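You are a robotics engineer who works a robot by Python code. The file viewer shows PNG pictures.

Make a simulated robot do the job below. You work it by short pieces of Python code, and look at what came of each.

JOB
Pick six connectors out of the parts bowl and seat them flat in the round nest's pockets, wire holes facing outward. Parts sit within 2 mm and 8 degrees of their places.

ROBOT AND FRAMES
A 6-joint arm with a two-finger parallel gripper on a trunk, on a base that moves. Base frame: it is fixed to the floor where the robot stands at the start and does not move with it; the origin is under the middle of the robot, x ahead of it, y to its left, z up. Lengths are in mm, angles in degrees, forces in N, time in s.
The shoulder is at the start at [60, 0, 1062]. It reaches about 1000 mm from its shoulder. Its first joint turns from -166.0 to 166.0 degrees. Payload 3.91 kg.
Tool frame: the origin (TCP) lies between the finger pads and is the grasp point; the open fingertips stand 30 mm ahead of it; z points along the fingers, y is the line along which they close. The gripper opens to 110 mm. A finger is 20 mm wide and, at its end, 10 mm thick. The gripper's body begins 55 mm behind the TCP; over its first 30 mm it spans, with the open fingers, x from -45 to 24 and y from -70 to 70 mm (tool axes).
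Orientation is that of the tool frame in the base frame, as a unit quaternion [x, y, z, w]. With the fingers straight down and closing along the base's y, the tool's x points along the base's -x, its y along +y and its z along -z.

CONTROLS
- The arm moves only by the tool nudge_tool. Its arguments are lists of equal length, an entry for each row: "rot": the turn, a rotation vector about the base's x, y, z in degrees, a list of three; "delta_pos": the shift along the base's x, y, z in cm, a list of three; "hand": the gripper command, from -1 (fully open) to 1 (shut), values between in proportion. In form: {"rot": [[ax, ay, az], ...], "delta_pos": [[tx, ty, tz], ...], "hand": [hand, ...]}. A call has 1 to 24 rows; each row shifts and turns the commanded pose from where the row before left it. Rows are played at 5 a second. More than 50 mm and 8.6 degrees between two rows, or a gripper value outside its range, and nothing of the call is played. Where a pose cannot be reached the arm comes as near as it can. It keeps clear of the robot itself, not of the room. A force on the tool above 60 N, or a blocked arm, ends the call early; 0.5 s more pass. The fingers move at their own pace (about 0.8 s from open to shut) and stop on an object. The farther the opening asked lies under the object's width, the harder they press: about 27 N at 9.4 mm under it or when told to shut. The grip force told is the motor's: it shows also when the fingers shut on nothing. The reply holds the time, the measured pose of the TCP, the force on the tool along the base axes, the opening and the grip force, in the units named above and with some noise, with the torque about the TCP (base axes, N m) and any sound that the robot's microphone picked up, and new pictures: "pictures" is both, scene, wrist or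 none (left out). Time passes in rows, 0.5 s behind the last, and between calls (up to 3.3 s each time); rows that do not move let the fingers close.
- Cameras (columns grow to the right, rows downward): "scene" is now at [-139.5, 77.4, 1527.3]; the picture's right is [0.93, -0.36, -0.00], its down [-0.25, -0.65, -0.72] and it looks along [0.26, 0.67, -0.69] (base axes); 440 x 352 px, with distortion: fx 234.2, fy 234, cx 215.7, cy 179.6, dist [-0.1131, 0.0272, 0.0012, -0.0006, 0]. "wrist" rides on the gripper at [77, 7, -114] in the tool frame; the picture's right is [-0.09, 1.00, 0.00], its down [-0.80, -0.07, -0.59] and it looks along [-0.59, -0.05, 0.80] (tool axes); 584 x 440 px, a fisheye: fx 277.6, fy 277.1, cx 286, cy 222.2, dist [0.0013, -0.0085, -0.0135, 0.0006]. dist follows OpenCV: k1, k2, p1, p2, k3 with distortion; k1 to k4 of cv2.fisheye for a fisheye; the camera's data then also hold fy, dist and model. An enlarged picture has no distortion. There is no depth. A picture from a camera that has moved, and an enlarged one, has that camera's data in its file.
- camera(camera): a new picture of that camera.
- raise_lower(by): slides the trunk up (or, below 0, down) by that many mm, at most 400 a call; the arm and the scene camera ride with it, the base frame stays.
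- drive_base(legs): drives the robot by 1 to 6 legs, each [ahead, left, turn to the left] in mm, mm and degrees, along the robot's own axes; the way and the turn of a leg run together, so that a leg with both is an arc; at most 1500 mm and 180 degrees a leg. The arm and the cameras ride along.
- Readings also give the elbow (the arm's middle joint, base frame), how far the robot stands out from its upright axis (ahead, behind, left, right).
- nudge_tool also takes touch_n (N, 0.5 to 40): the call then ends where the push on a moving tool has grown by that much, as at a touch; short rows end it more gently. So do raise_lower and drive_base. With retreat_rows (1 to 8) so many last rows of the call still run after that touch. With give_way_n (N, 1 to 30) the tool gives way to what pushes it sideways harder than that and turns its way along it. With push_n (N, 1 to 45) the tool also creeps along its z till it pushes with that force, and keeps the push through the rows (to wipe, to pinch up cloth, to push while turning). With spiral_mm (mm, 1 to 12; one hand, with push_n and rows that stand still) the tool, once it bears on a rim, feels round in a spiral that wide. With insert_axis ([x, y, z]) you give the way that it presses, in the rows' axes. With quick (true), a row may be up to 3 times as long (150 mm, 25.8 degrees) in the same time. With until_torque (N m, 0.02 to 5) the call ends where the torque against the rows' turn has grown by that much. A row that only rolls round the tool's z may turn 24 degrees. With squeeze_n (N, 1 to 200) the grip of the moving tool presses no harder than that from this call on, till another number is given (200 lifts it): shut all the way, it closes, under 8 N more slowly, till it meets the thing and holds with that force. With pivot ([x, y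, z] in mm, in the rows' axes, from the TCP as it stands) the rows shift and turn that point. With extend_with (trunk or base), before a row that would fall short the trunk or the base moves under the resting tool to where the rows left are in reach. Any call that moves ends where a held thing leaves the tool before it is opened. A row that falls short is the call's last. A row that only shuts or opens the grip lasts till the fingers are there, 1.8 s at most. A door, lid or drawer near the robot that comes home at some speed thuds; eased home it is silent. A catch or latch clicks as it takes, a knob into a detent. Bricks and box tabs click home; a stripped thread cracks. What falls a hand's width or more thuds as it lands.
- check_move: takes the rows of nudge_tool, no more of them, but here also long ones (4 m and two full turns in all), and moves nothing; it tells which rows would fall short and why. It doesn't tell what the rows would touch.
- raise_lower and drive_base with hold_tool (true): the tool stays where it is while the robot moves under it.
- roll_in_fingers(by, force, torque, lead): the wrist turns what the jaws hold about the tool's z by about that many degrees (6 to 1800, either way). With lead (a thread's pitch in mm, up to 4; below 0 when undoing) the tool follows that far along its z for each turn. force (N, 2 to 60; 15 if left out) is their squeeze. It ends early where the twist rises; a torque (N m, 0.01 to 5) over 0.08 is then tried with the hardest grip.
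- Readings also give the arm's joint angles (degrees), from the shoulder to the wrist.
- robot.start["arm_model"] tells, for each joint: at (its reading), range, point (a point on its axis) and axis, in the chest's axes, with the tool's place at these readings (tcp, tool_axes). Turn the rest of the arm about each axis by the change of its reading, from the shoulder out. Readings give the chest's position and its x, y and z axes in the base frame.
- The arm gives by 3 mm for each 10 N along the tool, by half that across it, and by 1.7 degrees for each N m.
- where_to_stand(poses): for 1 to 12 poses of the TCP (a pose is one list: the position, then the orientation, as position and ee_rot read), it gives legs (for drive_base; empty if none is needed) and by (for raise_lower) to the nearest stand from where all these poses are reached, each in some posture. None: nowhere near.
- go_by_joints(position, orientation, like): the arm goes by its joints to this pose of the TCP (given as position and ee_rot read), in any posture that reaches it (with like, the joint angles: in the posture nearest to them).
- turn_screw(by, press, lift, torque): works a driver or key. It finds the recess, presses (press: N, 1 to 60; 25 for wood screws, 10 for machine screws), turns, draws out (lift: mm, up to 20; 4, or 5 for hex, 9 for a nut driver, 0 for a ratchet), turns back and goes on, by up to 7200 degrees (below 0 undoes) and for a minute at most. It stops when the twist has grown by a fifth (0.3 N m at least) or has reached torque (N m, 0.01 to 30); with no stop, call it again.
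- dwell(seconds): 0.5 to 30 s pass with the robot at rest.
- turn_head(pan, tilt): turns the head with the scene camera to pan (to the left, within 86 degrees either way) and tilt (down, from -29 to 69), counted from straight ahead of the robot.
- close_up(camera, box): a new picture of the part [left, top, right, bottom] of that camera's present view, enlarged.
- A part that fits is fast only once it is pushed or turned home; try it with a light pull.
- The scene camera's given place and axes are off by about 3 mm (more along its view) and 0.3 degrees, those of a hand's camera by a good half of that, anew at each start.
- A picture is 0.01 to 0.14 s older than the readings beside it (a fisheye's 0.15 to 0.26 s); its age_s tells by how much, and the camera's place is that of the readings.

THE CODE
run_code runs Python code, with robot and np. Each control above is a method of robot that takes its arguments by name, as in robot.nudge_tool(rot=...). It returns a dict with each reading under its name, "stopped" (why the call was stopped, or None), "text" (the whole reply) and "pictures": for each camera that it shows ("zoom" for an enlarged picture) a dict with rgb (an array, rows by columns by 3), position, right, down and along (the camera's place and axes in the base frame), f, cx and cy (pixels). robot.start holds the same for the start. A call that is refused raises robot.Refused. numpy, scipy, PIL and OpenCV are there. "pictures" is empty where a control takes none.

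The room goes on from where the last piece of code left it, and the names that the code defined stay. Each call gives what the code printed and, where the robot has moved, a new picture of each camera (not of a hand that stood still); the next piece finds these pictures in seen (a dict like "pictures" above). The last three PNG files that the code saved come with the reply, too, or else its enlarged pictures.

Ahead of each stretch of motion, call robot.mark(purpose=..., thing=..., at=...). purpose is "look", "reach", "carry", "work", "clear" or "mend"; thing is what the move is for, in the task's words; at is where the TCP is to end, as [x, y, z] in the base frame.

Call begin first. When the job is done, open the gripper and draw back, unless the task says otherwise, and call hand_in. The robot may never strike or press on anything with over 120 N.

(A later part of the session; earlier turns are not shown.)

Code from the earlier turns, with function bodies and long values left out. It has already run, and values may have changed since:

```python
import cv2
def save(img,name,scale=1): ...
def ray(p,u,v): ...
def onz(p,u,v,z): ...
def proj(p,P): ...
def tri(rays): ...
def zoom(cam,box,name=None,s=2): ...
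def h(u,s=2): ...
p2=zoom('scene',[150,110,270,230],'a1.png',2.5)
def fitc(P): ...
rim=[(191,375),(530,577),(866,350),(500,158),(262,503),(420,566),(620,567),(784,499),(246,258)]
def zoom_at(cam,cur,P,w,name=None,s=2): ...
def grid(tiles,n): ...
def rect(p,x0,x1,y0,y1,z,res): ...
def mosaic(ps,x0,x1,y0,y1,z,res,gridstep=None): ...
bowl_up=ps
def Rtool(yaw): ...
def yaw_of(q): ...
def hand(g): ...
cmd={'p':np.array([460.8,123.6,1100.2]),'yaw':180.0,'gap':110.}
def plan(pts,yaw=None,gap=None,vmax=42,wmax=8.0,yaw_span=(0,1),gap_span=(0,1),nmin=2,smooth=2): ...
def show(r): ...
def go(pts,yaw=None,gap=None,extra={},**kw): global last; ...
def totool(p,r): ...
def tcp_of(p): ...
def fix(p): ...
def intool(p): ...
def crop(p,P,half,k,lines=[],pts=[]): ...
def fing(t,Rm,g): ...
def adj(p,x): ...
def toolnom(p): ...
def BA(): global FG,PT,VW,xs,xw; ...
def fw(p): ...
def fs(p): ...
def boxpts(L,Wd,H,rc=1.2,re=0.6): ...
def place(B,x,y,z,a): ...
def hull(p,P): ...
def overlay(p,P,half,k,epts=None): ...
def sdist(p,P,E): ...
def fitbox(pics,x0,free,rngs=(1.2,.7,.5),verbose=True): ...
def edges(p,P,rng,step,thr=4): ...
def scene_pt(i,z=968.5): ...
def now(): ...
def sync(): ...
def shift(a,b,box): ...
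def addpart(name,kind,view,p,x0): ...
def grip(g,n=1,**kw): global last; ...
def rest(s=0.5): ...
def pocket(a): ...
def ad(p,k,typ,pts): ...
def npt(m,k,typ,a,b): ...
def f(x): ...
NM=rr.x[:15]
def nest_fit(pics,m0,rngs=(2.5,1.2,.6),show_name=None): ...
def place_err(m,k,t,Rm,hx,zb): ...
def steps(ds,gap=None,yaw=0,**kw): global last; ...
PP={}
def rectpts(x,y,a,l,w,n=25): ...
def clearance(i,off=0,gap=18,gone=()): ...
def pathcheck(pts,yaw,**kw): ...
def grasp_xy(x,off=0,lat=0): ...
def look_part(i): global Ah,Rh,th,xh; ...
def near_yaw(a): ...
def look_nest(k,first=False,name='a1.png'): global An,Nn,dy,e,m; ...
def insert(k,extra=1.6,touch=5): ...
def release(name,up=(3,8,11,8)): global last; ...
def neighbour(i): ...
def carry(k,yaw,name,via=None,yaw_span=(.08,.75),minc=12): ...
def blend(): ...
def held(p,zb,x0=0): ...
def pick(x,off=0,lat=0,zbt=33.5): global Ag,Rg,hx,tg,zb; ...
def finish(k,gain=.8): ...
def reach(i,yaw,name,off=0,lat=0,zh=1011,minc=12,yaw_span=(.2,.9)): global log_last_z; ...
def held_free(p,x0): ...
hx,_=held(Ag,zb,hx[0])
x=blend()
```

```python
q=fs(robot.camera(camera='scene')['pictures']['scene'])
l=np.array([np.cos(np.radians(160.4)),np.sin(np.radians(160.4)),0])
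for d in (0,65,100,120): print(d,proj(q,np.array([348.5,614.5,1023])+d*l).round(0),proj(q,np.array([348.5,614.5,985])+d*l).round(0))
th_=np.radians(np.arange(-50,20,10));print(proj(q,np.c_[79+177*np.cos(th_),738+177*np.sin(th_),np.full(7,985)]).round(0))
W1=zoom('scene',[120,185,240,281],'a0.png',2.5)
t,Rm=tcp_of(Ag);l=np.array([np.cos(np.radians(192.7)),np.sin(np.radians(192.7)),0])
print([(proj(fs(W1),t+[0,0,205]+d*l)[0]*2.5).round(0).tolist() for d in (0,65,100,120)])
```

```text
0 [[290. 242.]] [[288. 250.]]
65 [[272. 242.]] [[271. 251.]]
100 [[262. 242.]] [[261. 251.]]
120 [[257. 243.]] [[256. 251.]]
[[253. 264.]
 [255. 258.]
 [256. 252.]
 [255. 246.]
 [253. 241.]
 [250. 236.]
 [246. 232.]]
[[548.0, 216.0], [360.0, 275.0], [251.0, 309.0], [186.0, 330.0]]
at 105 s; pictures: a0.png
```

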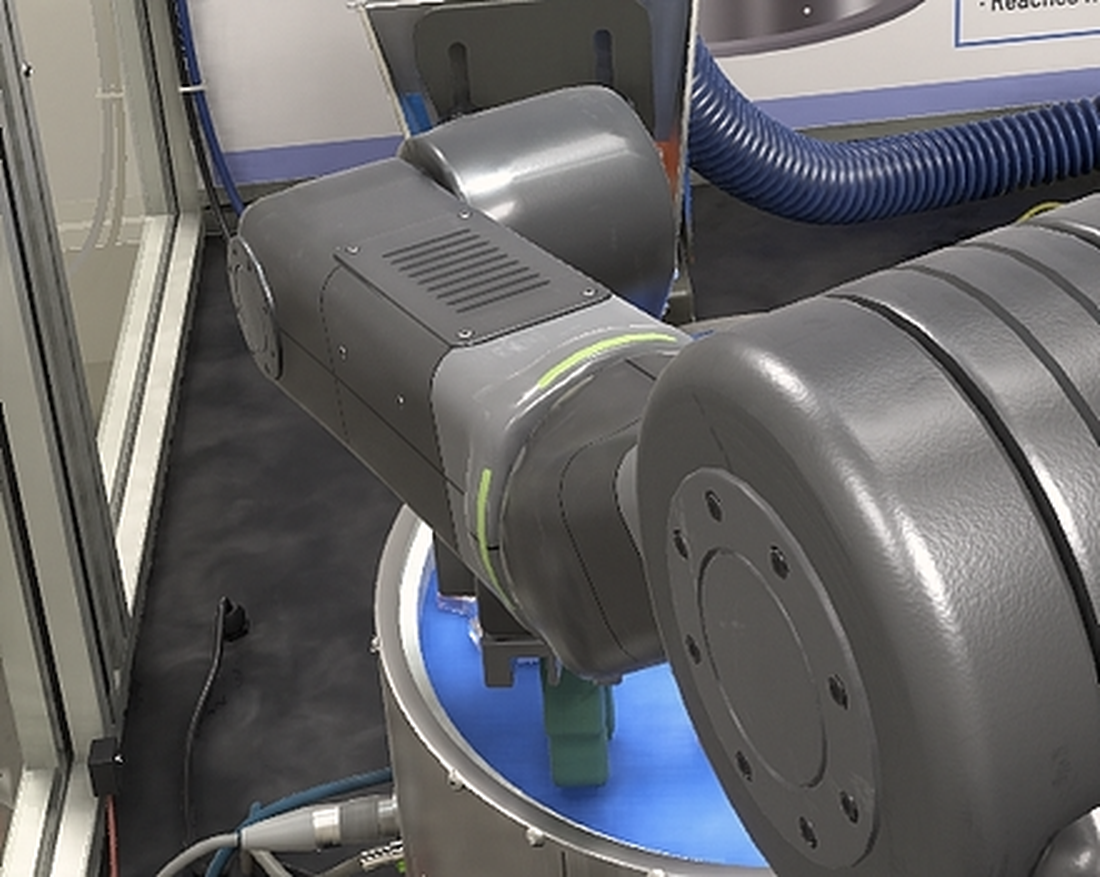

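```python
def wrist_gap(x,rad=36,ext=101):
    d=np.array(x[:2])-[59.5,0];a=np.arctan2(d[1],d[0])+np.arcsin(65/np.linalg.norm(d))
    f=np.array([np.cos(a),np.sin(a),0]);l=np.array([-f[1],f[0],0])
    Q=np.array([np.array(x)+[0,0,205]+s*l+rad*(np.cos(u)*f+np.sin(u)*np.array([0,0,1])) for s in np.linspace(40,ext,8) for u in np.linspace(0,6.28,72)])
    rr=np.hypot(Q[:,0]-79,Q[:,1]-738);return np.hypot(np.maximum(0,rr-176),np.maximum(0,Q[:,2]-986)).min()
for z in (980,985,990): print(z,fitc([onz(fs(p2),*h(u,2.5),z) for u in rim]))
print([round(wrist_gap([*npt(NM,k,'ib',0,0)[:2],817]),1) for k in range(6)])
zb=32.2;hx,_=held(Ag,zb,hx[0])
c=cmd['p'];P=npt(NM,3,'ib',0,0)
via=[[c[0],c[1],1030],[c[0]+5,c[1],1062],[260,590,1062],[P[0]+12,P[1]-5,990]]
rows,X,Y,G=plan(via+[[P[0],P[1],828]],350.9,vmax=38)
print([int(wrist_gap(x)) for x in X]);pathcheck(via+[[P[0],P[1],828]],350.9,vmax=38)
```

```text
980 (array([ 81.5, 747.4, 175.7]), np.float64(1.2))
985 (array([ 79.5, 741.3, 174.1]), np.float64(1.2))
990 (array([ 77.5, 735.2, 172.5]), np.float64(1.2))
[np.float64(85.3), np.float64(56.8), np.float64(17.7), np.float64(10.7), np.float64(41.9), np.float64(77.6)]
[ -0.69   0.   -32.2    0.    17.91  12.43   7.8 ] n 16 med 0.06
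[179, 182, 190, 204, 223, 237, 241, 243, 245, 245, 244, 241, 236, 228, 210, 180, 145, 110, 81, 57, 38, 26, 19, 17]
rows 23 step 37.5 0.6 rim clearance [10, 10, 10, 11, 27, 44, 56, 64, 59, 49, 43, 38, 39, 51, 73, 66, 62, 55, 53, 51, 49, 47, 47, 46] every row is in reach
at 105 s; pictures: scene, wrist
```

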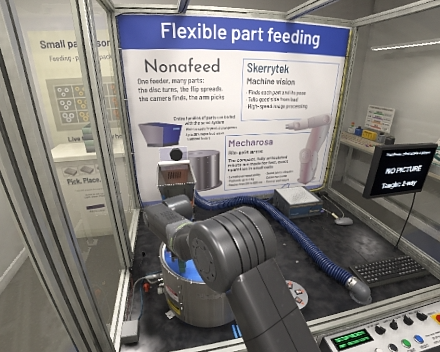

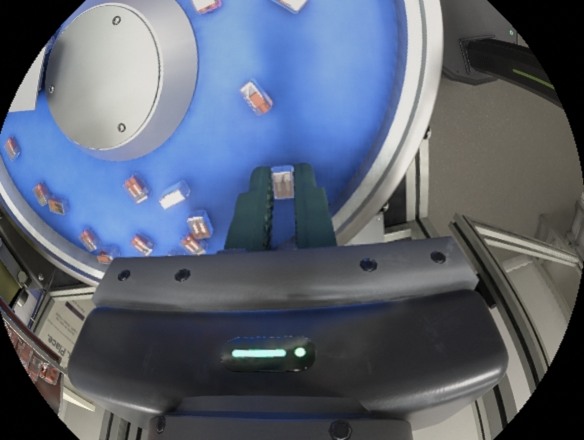

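```python
carry(3,350.9,'sixth',via=via,minc=5)
W2=zoom('scene',[235,220,335,310],'a2.png',2.5)
```

```text
rows 23 step 37.5 0.9 rim clearance [10, 10, 10, 11, 27, 44, 56, 64, 59, 49, 43, 38, 39, 51, 72, 65, 61, 54, 52, 50, 49, 48, 47, 47] every row is in reach
t 110.4 pos [323.8, 584.5, 828.9] yaw -9.40 z [ 0.0017 -0.0041 -1.    ] F [0.2, 0.3, 0.6] M [0.01, -0.04, -0.01] gap 11.5 gf 11.9 stopped None j [-71.6, 65.7, 0.0, 59.8, -0.3, 54.6, -98.9]
t 110.9 pos [323.7, 584.5, 828.9] yaw -9.40 z [ 0.0017 -0.0041 -1.    ] F [-0.3, 0.7, 0.0] M [0.0, 0.0, -0.01] gap 11.5 gf 12.5 stopped None j [-71.6, 65.7, 0.0, 59.8, -0.3, 54.6, -98.9]
now [323.53 582.57 829.59] yaw 350.58 z [ 0.0048 -0.0072 -0.9999]
nest [363.12 576.13 785.19  -9.05] n 241 med 0.2
pocket - part [  0.72  -0.05 -12.2 ] yaw 0.36
at 111 s; pictures: scene, wrist, a0.png, a1.png, a2.png
```

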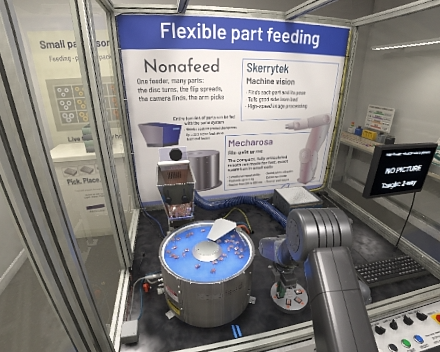

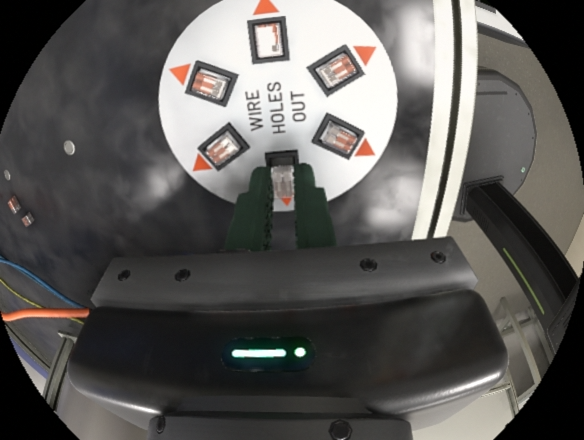

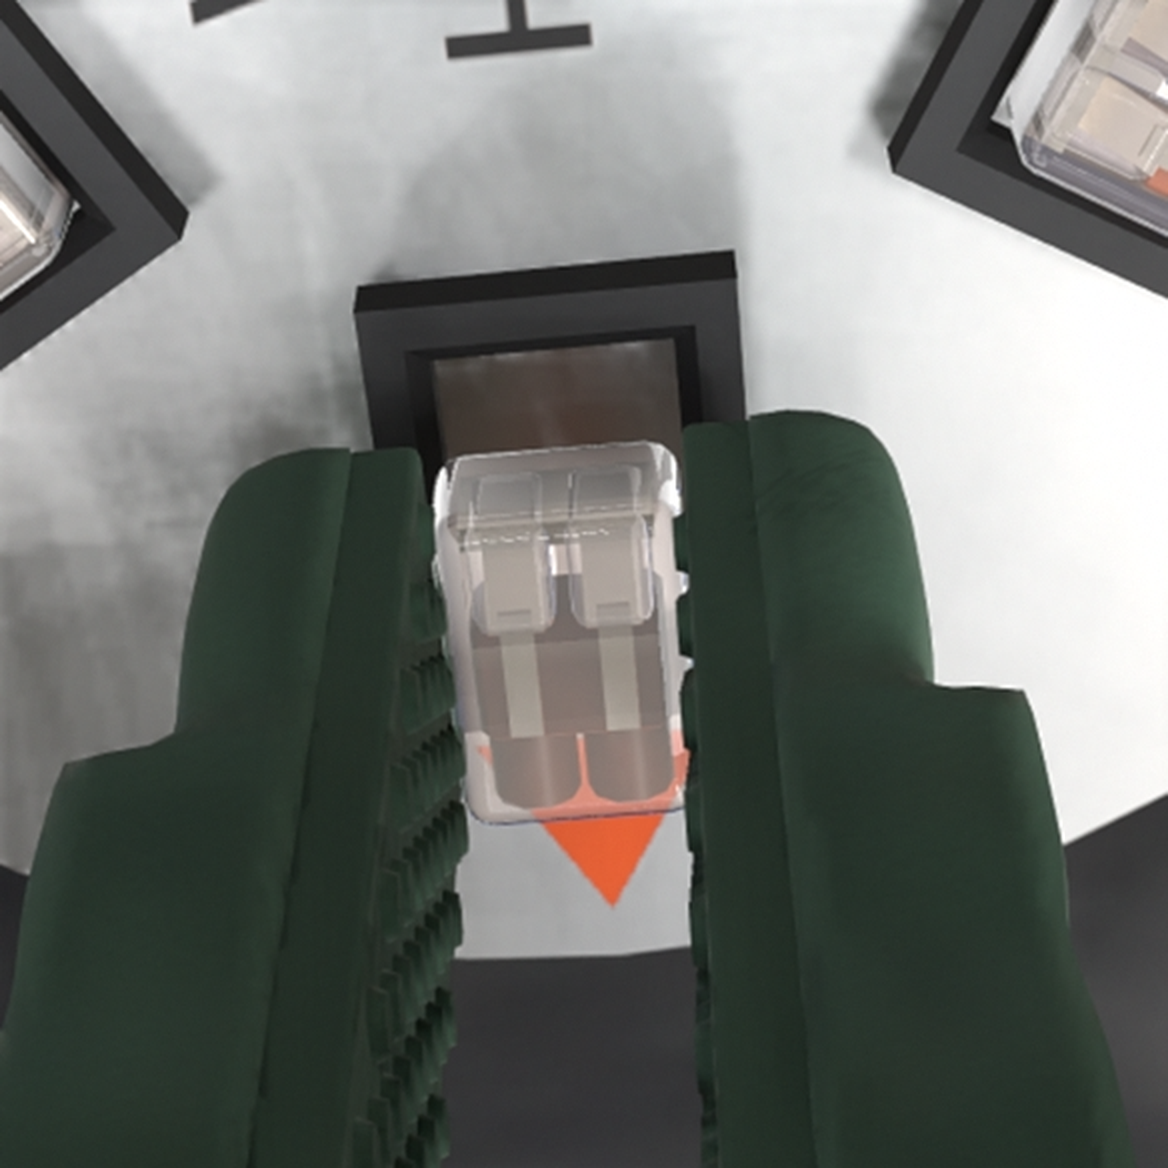

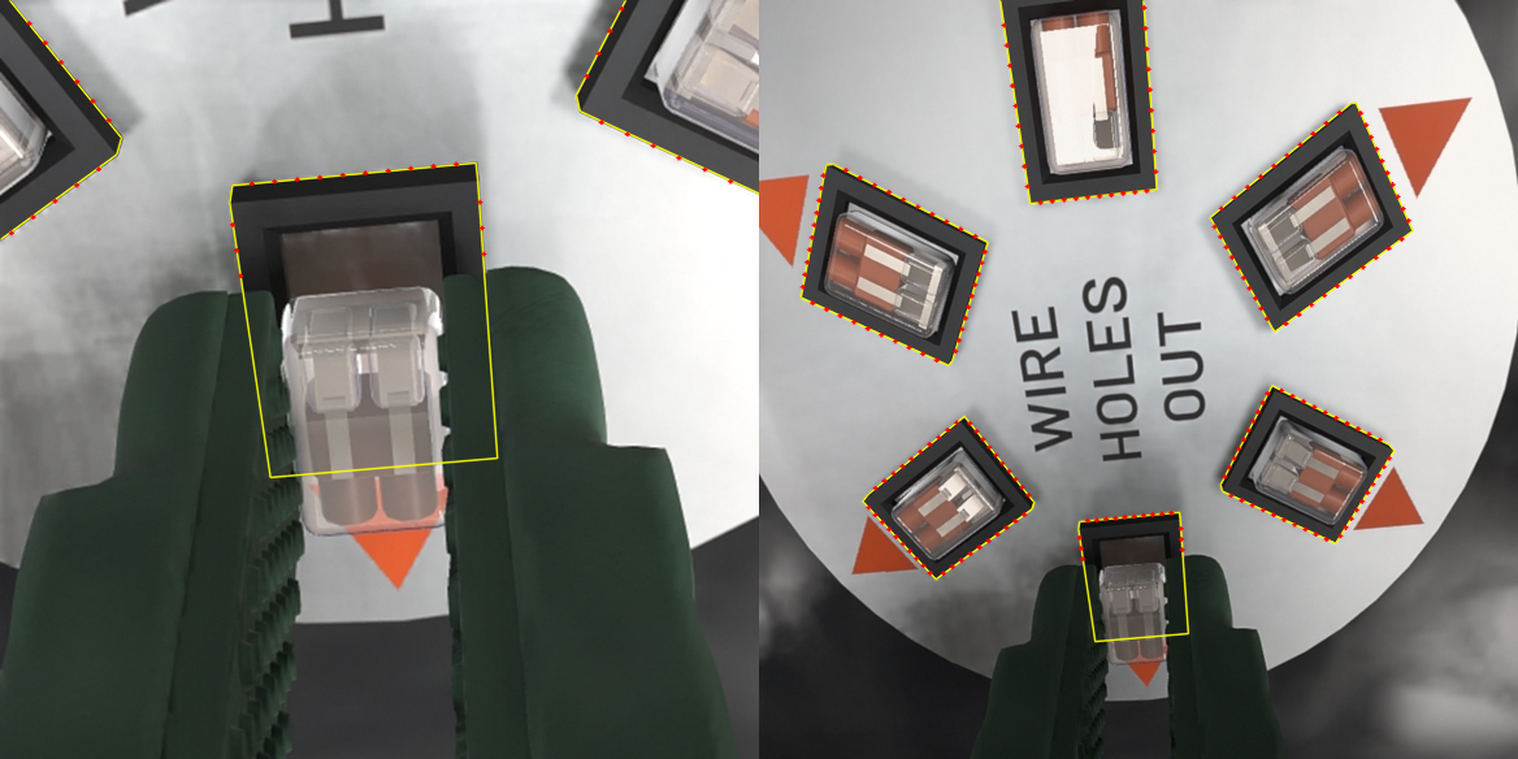

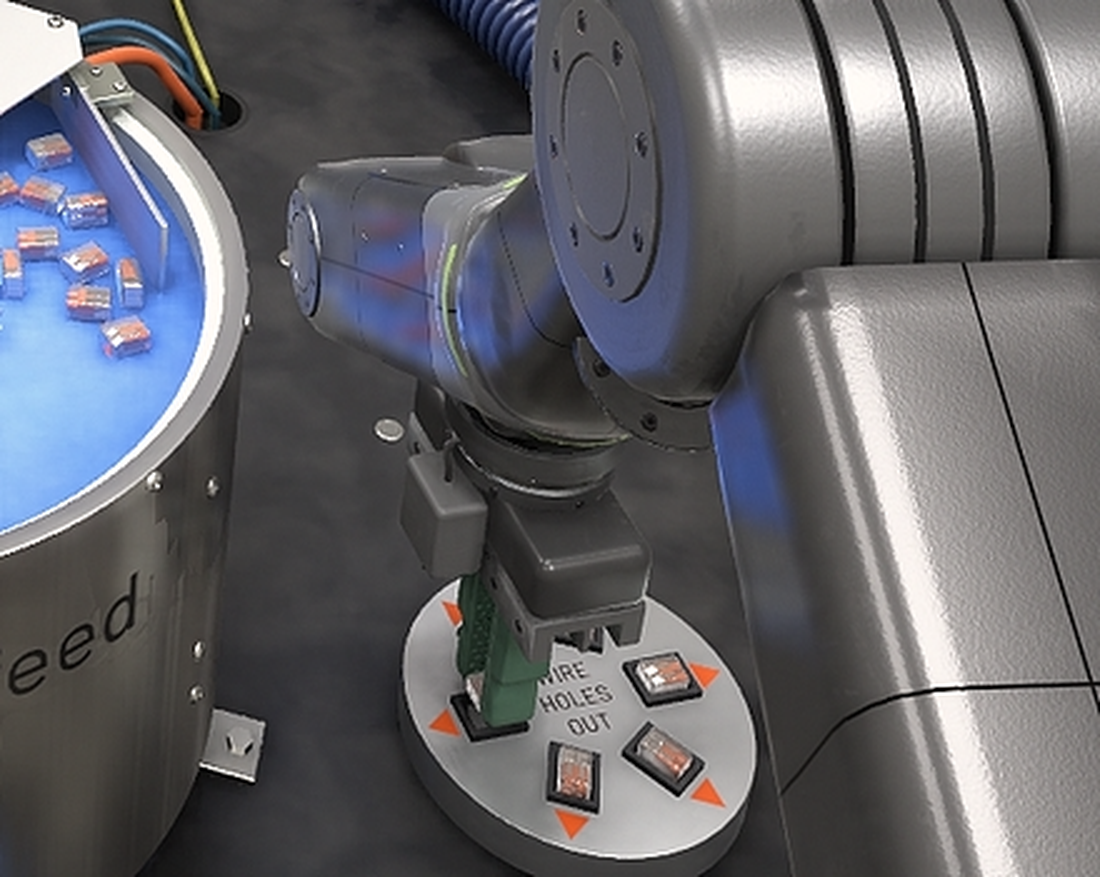

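```python
wq=fw(robot.camera(camera='wrist')['pictures']['wrist'])
X1=zoom('wrist',[0,170,70,240],'b0.png',1.5)
Q=[onz(wq,*u,768) for u in [(14,204),(27,219),(69,147)]];print(Q)
print(proj(fs(robot.start['pictures']['scene']),Q))
insert(3,extra=1.2,touch=7)
save(X1['rgb'],'b0.png',1.5)
```

```text
[array([375.84719194, 891.14380916, 768.        ]), array([350.80541052, 880.30930072, 768.        ]), array([390.83982163, 747.68447397, 768.        ])]
[[252.54742932 159.40158249]
 [249.18009206 161.73879909]
 [269.20734783 176.36567442]]
t 112.4 pos [324.3, 585.2, 817.9] yaw -9.40 z [ 0.0018 -0.0022 -1.    ] F [0.7, -0.3, 5.4] M [0.01, 0.02, 0.04] gap 11.5 gf 12.2 stopped None j [-71.5, 66.8, 0.0, 59.5, -0.2, 53.7, -99.0]
t 112.9 pos [324.3, 585.2, 817.9] yaw -9.40 z [ 0.0018 -0.0022 -1.    ] F [-0.2, -0.7, 4.0] M [0.0, 0.01, 0.03] gap 11.5 gf 12.4 stopped None j [-71.6, 66.8, 0.0, 59.5, -0.2, 53.7, -98.9]
now [325.38 583.77 818.75] yaw 350.57 z [ 0.0042 -0.0056 -1.    ]
nest [364.62 577.06 785.18  -9.11] n 234 med 0.23
pocket - part [ 0.41 -0.33 -1.37] yaw 0.33
tips over floor 3.57
at 113 s; pictures: scene, wrist, a0.png, a1.png, b0.png
```

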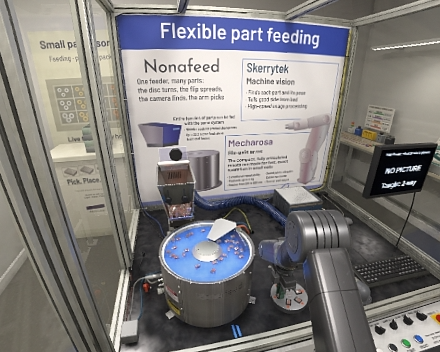

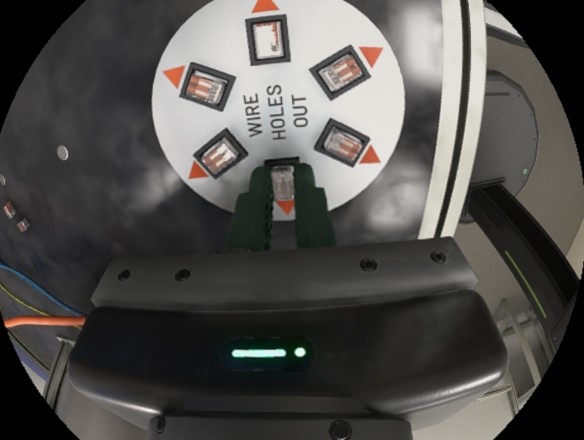

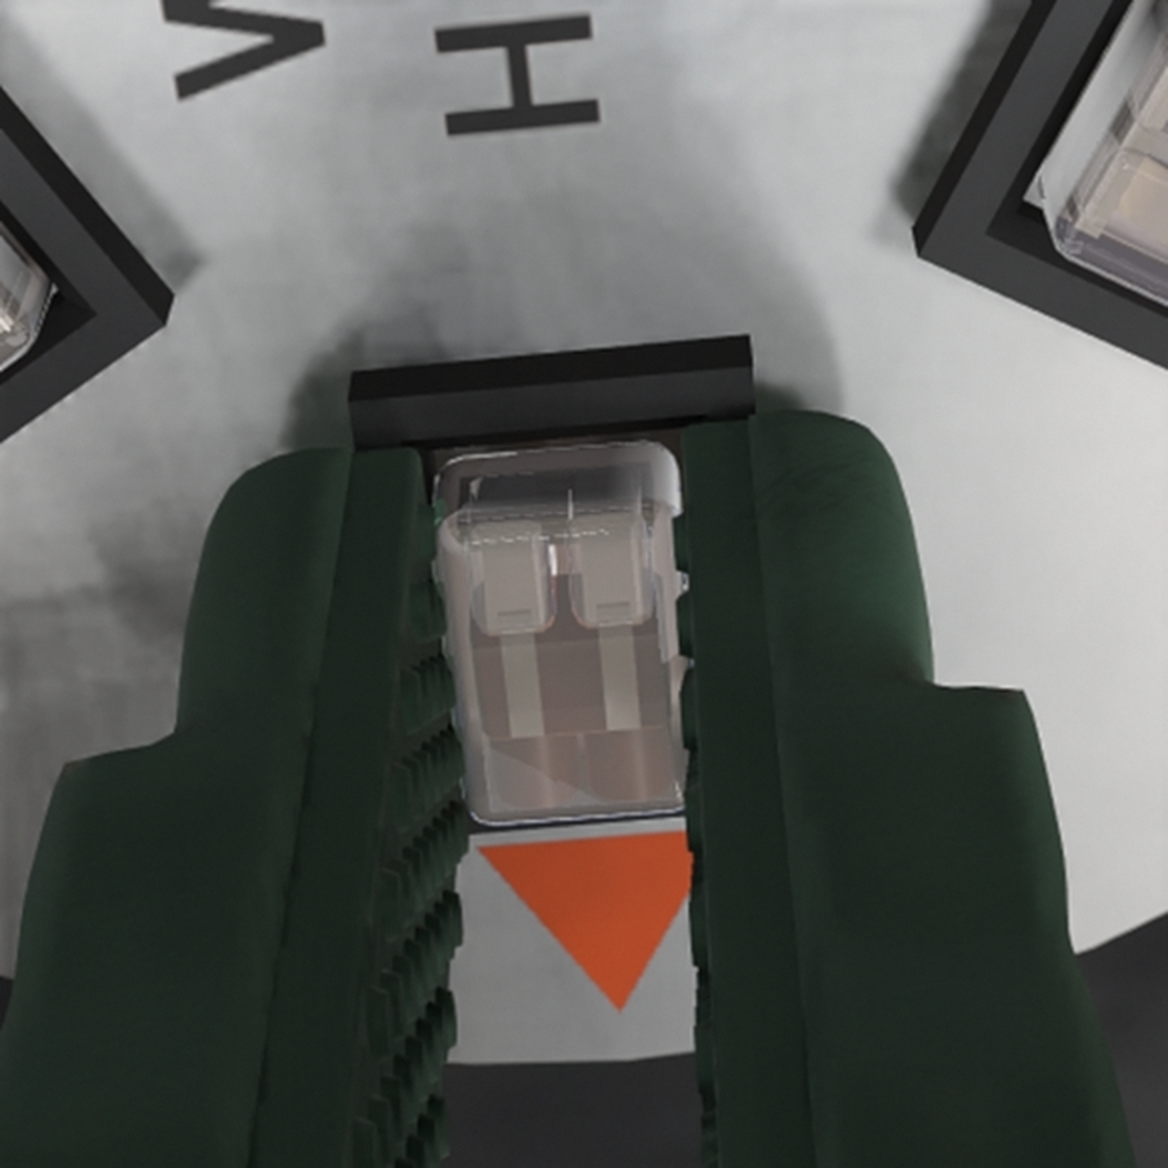

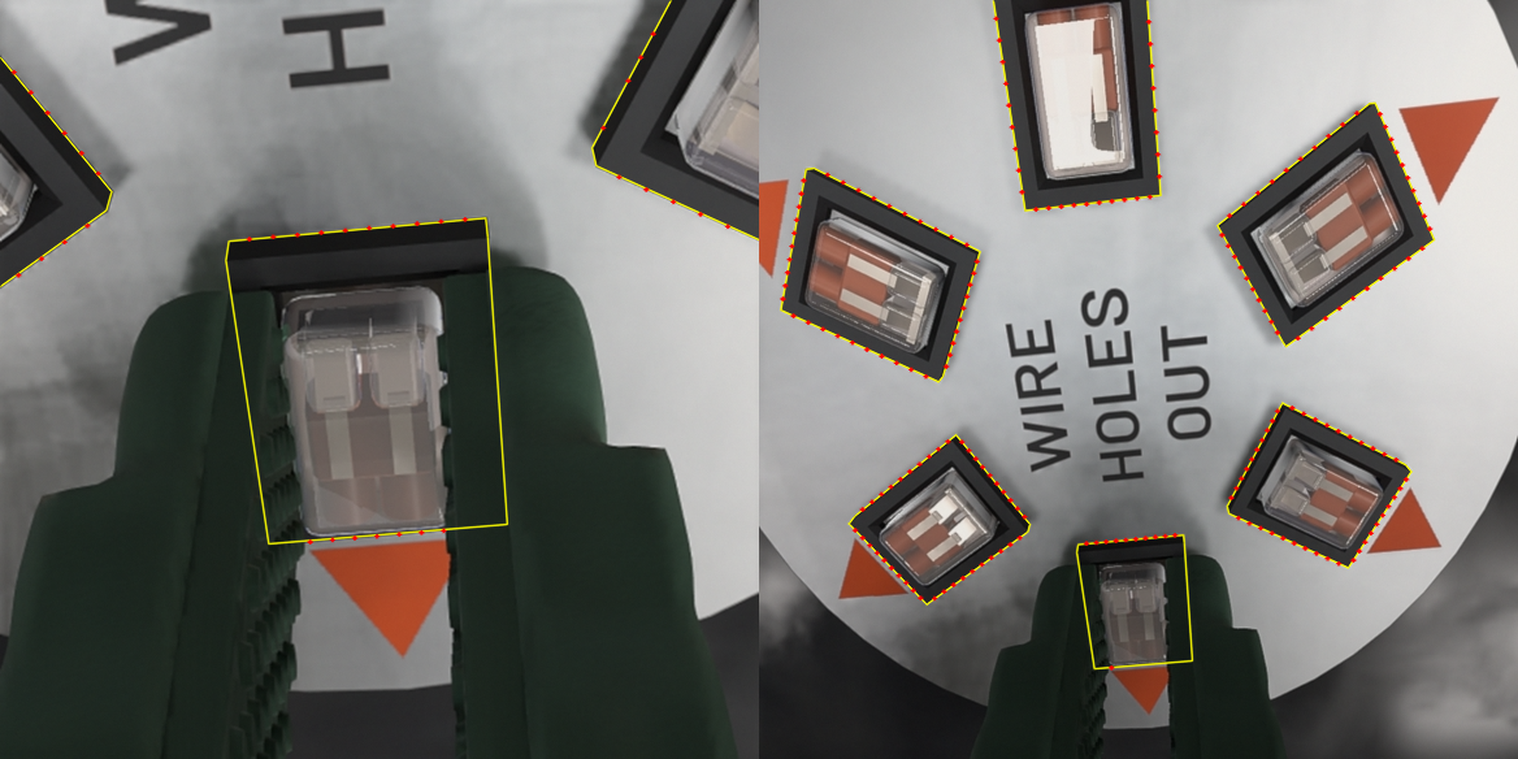

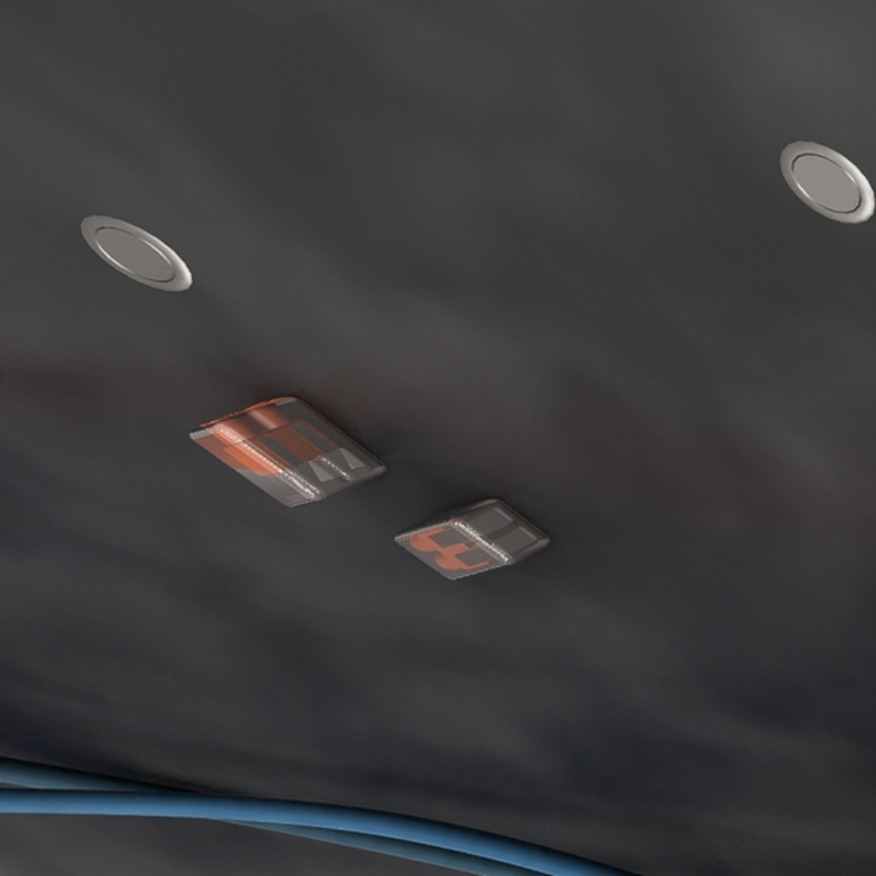

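```python
release('sixth',up=(3,9,14,12,6))
p,t,Rm=rest()
Nf=fw(zoom('wrist',[185,0,385,200]))
m=nest_fit([Nf],NM,rngs=(5,3,2.5,1.2,.6))
ims=[];cw=fw(p)
for k in range(6):
    c=npt(m,k,'ib',0,0);Z=fw(zoom_at('wrist',cw,c,70))
    a=np.radians(m[3]+60*k);res=.08;s=np.arange(-17,17,res)
    def rr(z):
        U,V=np.meshgrid(s,s);Pp=c+np.outer(-V.ravel(),[np.cos(a),np.sin(a),0])+np.outer(U.ravel(),[np.sin(a),-np.cos(a),0])+[0,0,z]
        uv=proj(Z,Pp).astype(np.float32);return cv2.remap(Z['rgb'],uv[:,0].reshape(U.shape),uv[:,1].reshape(U.shape),cv2.INTER_CUBIC)
    im=rr(7.4);f=lambda v:int(round((v+17)/res))
    cv2.rectangle(im,(f(-6.2),f(-8.95)),(f(6.2),f(8.95)),(255,255,0),1);cv2.putText(im,f'{k} (outward = up)',(5,20),0,.6,(0,0,255),2);ims.append(im)
save(grid(ims,3),'a0.png')
save(np.hstack([crop(fs(bowl_up[7]),Q[0],40,6),crop(fs(zoom('scene',[230,215,290,263])),Q[0],40,6)]),'a1.png')
zoom('scene',[262,268,322,316],'a2.png',2.5)
```

```text
t 115.3 pos [322.4, 584.1, 860.8] yaw -9.40 z [ 0.0017 -0.0041 -1.    ] F [-0.8, -0.5, -0.2] M [0.01, -0.02, -0.01] gap 17.9 gf 0.0 stopped None j [-71.6, 62.8, 0.0, 60.0, -0.3, 57.3, -98.8]
t 115.8 pos [322.5, 584.1, 860.5] yaw -9.40 z [ 0.0017 -0.0041 -1.    ] F [-0.5, 0.4, -0.2] M [-0.01, -0.03, 0.0] gap 17.9 gf 0.0 stopped None j [-71.6, 62.8, 0.0, 59.9, -0.3, 57.4, -98.8]
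now [323.31 582.2  860.8 ] yaw 350.63 z [ 0.0047 -0.0064 -1.    ]
nest [363.41 575.86 785.32  -9.01] n 239 med 0.02
at 116 s; pictures: scene, wrist, a0.png, a1.png, a2.png
```

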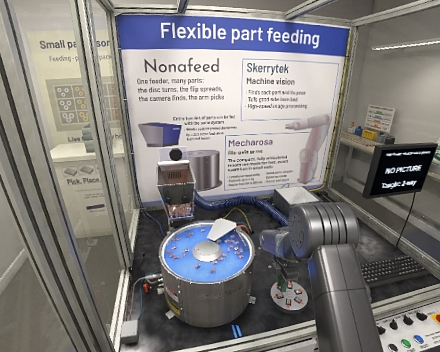

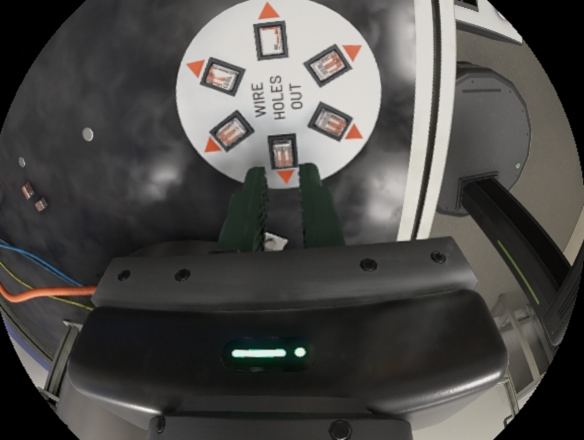

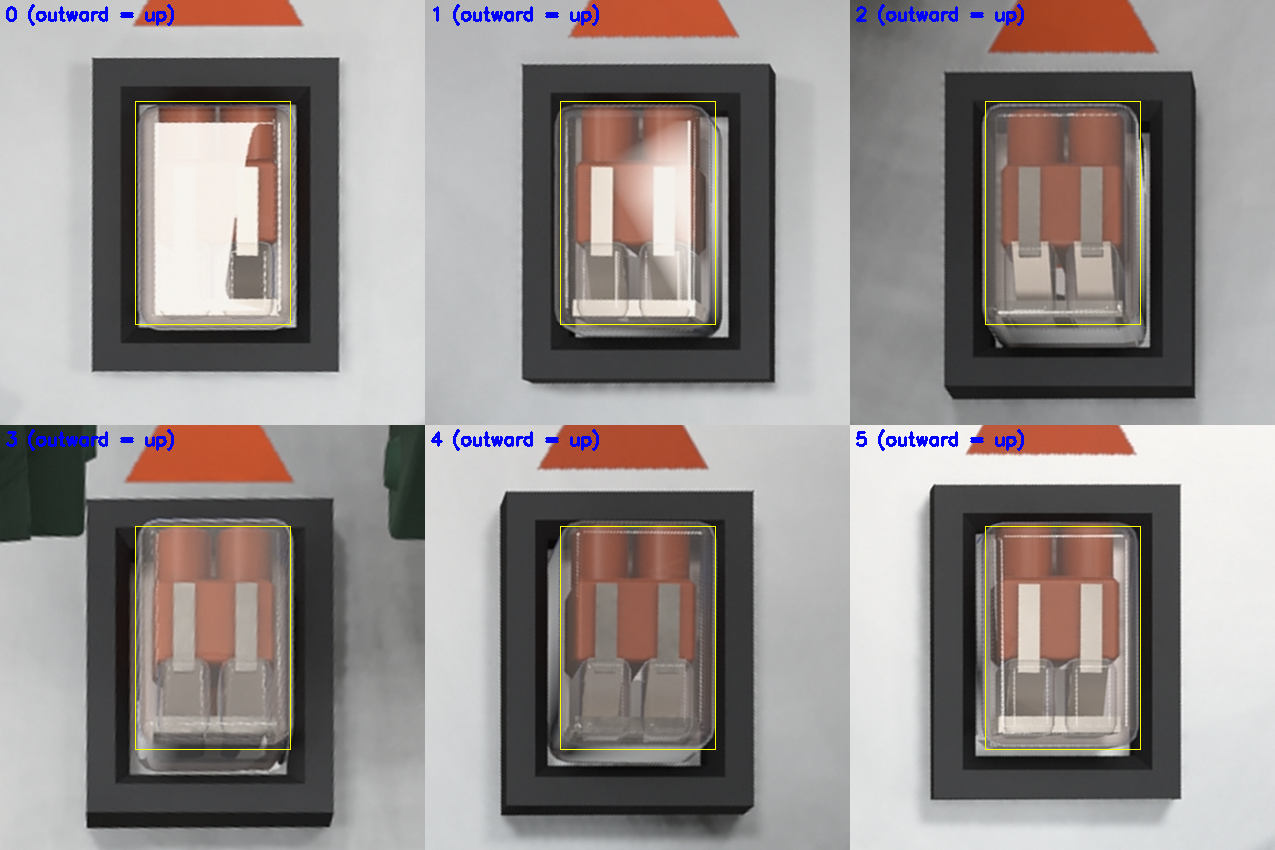

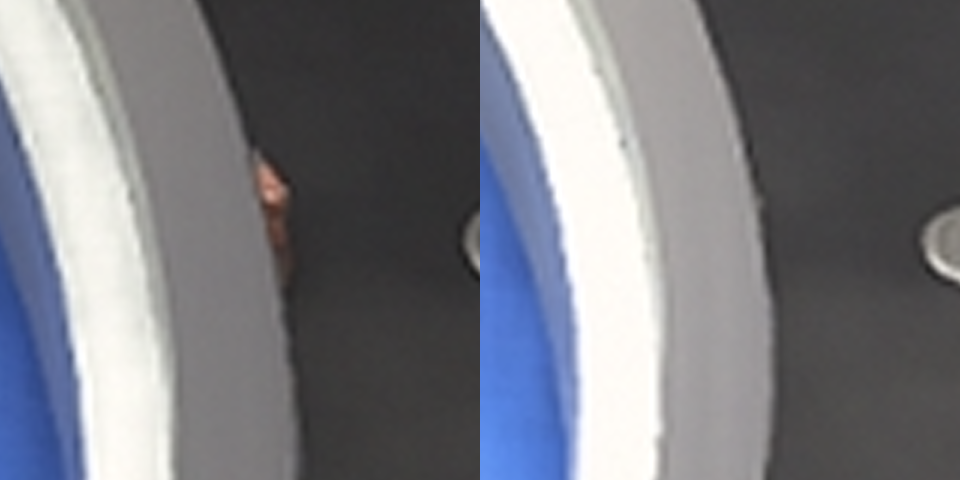

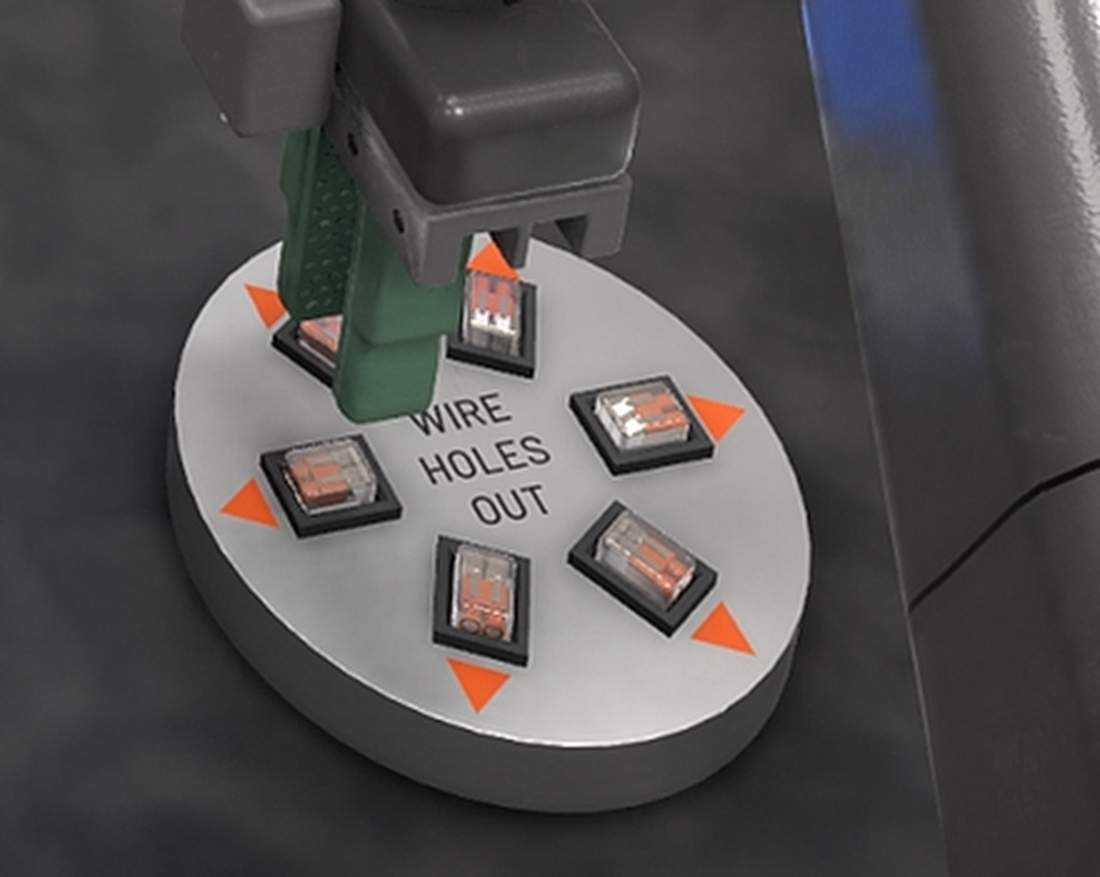

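```python
c=cmd['p'];pts=[[c[0]+10,c[1]-8,960],[400,450,1050]]
pathcheck(pts,cmd['yaw'])
robot.mark(purpose='clear',thing='round nest with six connectors',at=[400,450,1050])
r=go(pts,gap=110,gap_span=(.15,.8))
Fz=zoom('scene',[262,268,322,316],'a0.png',2.5)
cur=robot.camera(camera='scene')['pictures']['scene']
ps=[fs(zoom_at('scene',cur,[x,y,960],56)) for x in (-30,80,190) for y in (640,740,850)]
save(np.hstack([mosaic([fs(b) for b in bowl_up],-100,260,560,920,968,.5),mosaic(ps,-100,260,560,920,968,.5)]),'a1.png')
```

```text
rows 9 step 40.9 0.0 rim clearance [48, 49, 52, 59, 82, 116, 152, 187, 208, 215] every row is in reach
t 118.2 pos [401.3, 451.4, 1051.0] yaw -9.29 z [-2.e-03  2.e-04 -1.e+00] F [-0.2, -0.9, 0.9] M [-0.03, 0.01, -0.01] gap 109.6 gf 0.0 stopped None j [-59.4, 39.9, 0.0, 69.5, 0.2, 70.5, -111.4]
at 118 s; pictures: scene, wrist, a0.png, a1.png
```

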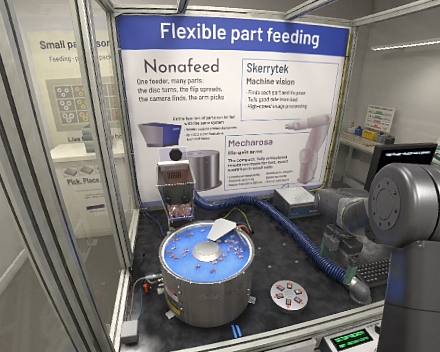

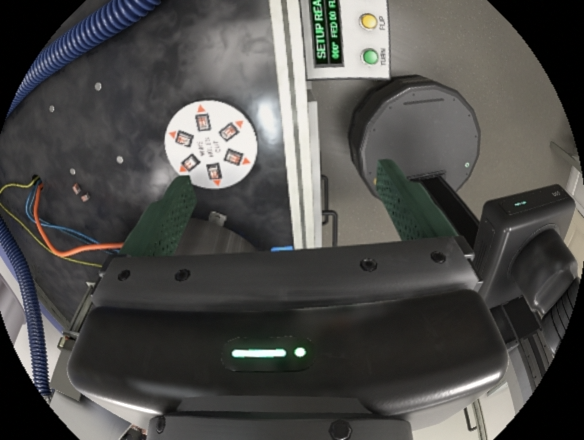

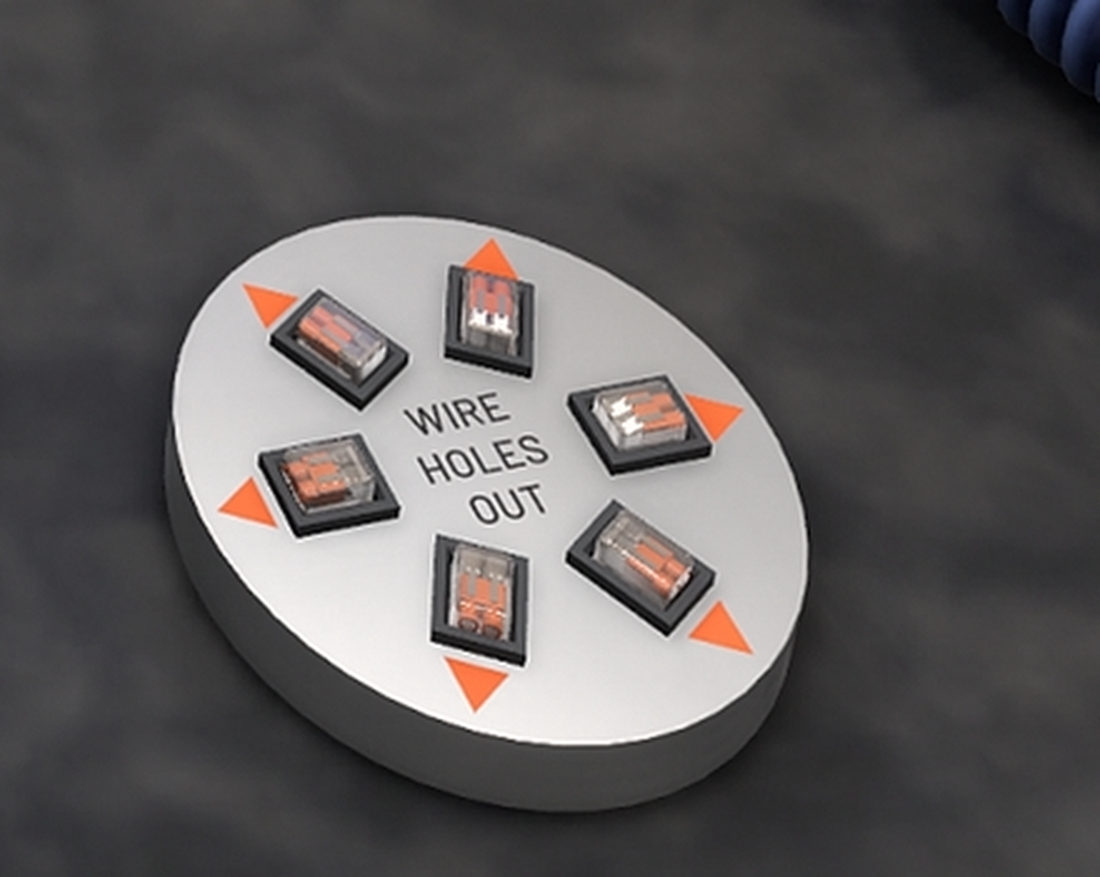

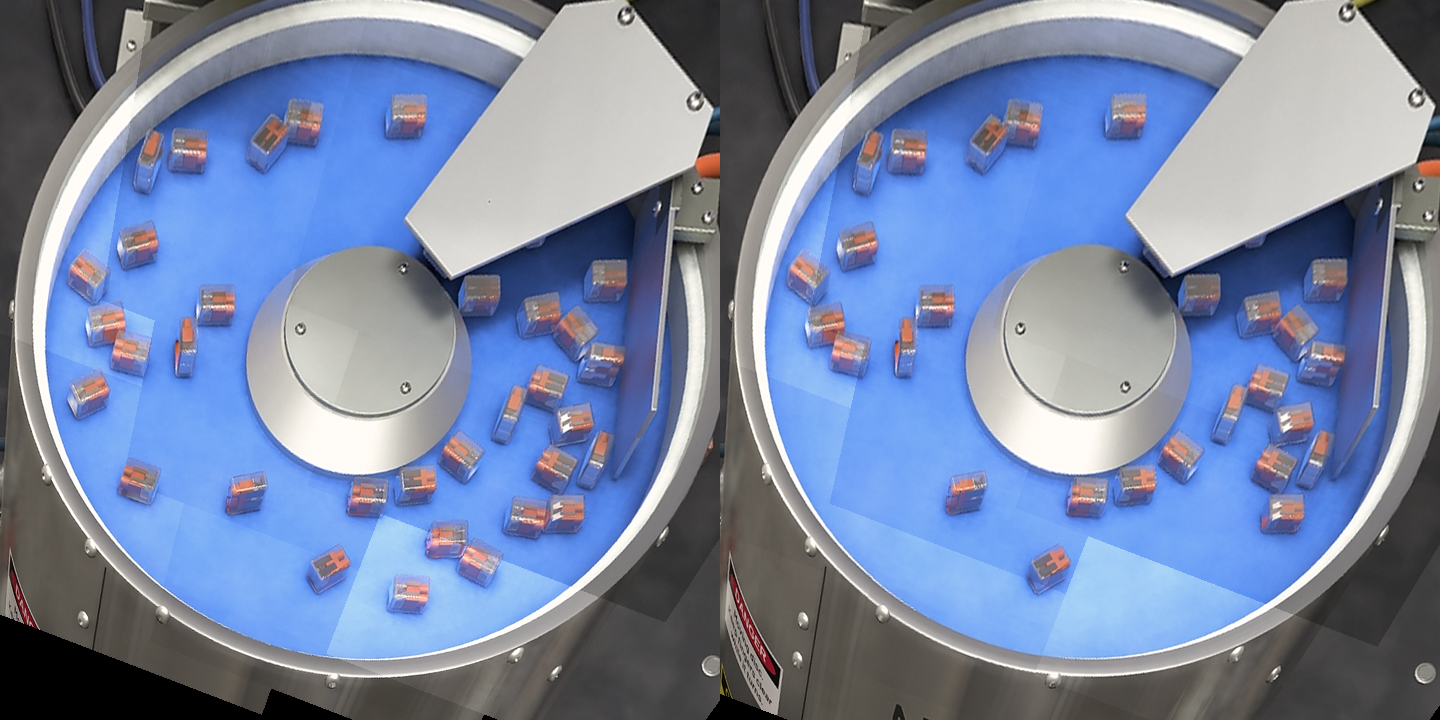

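Request:
hand_in()

```text
Handed in.
```

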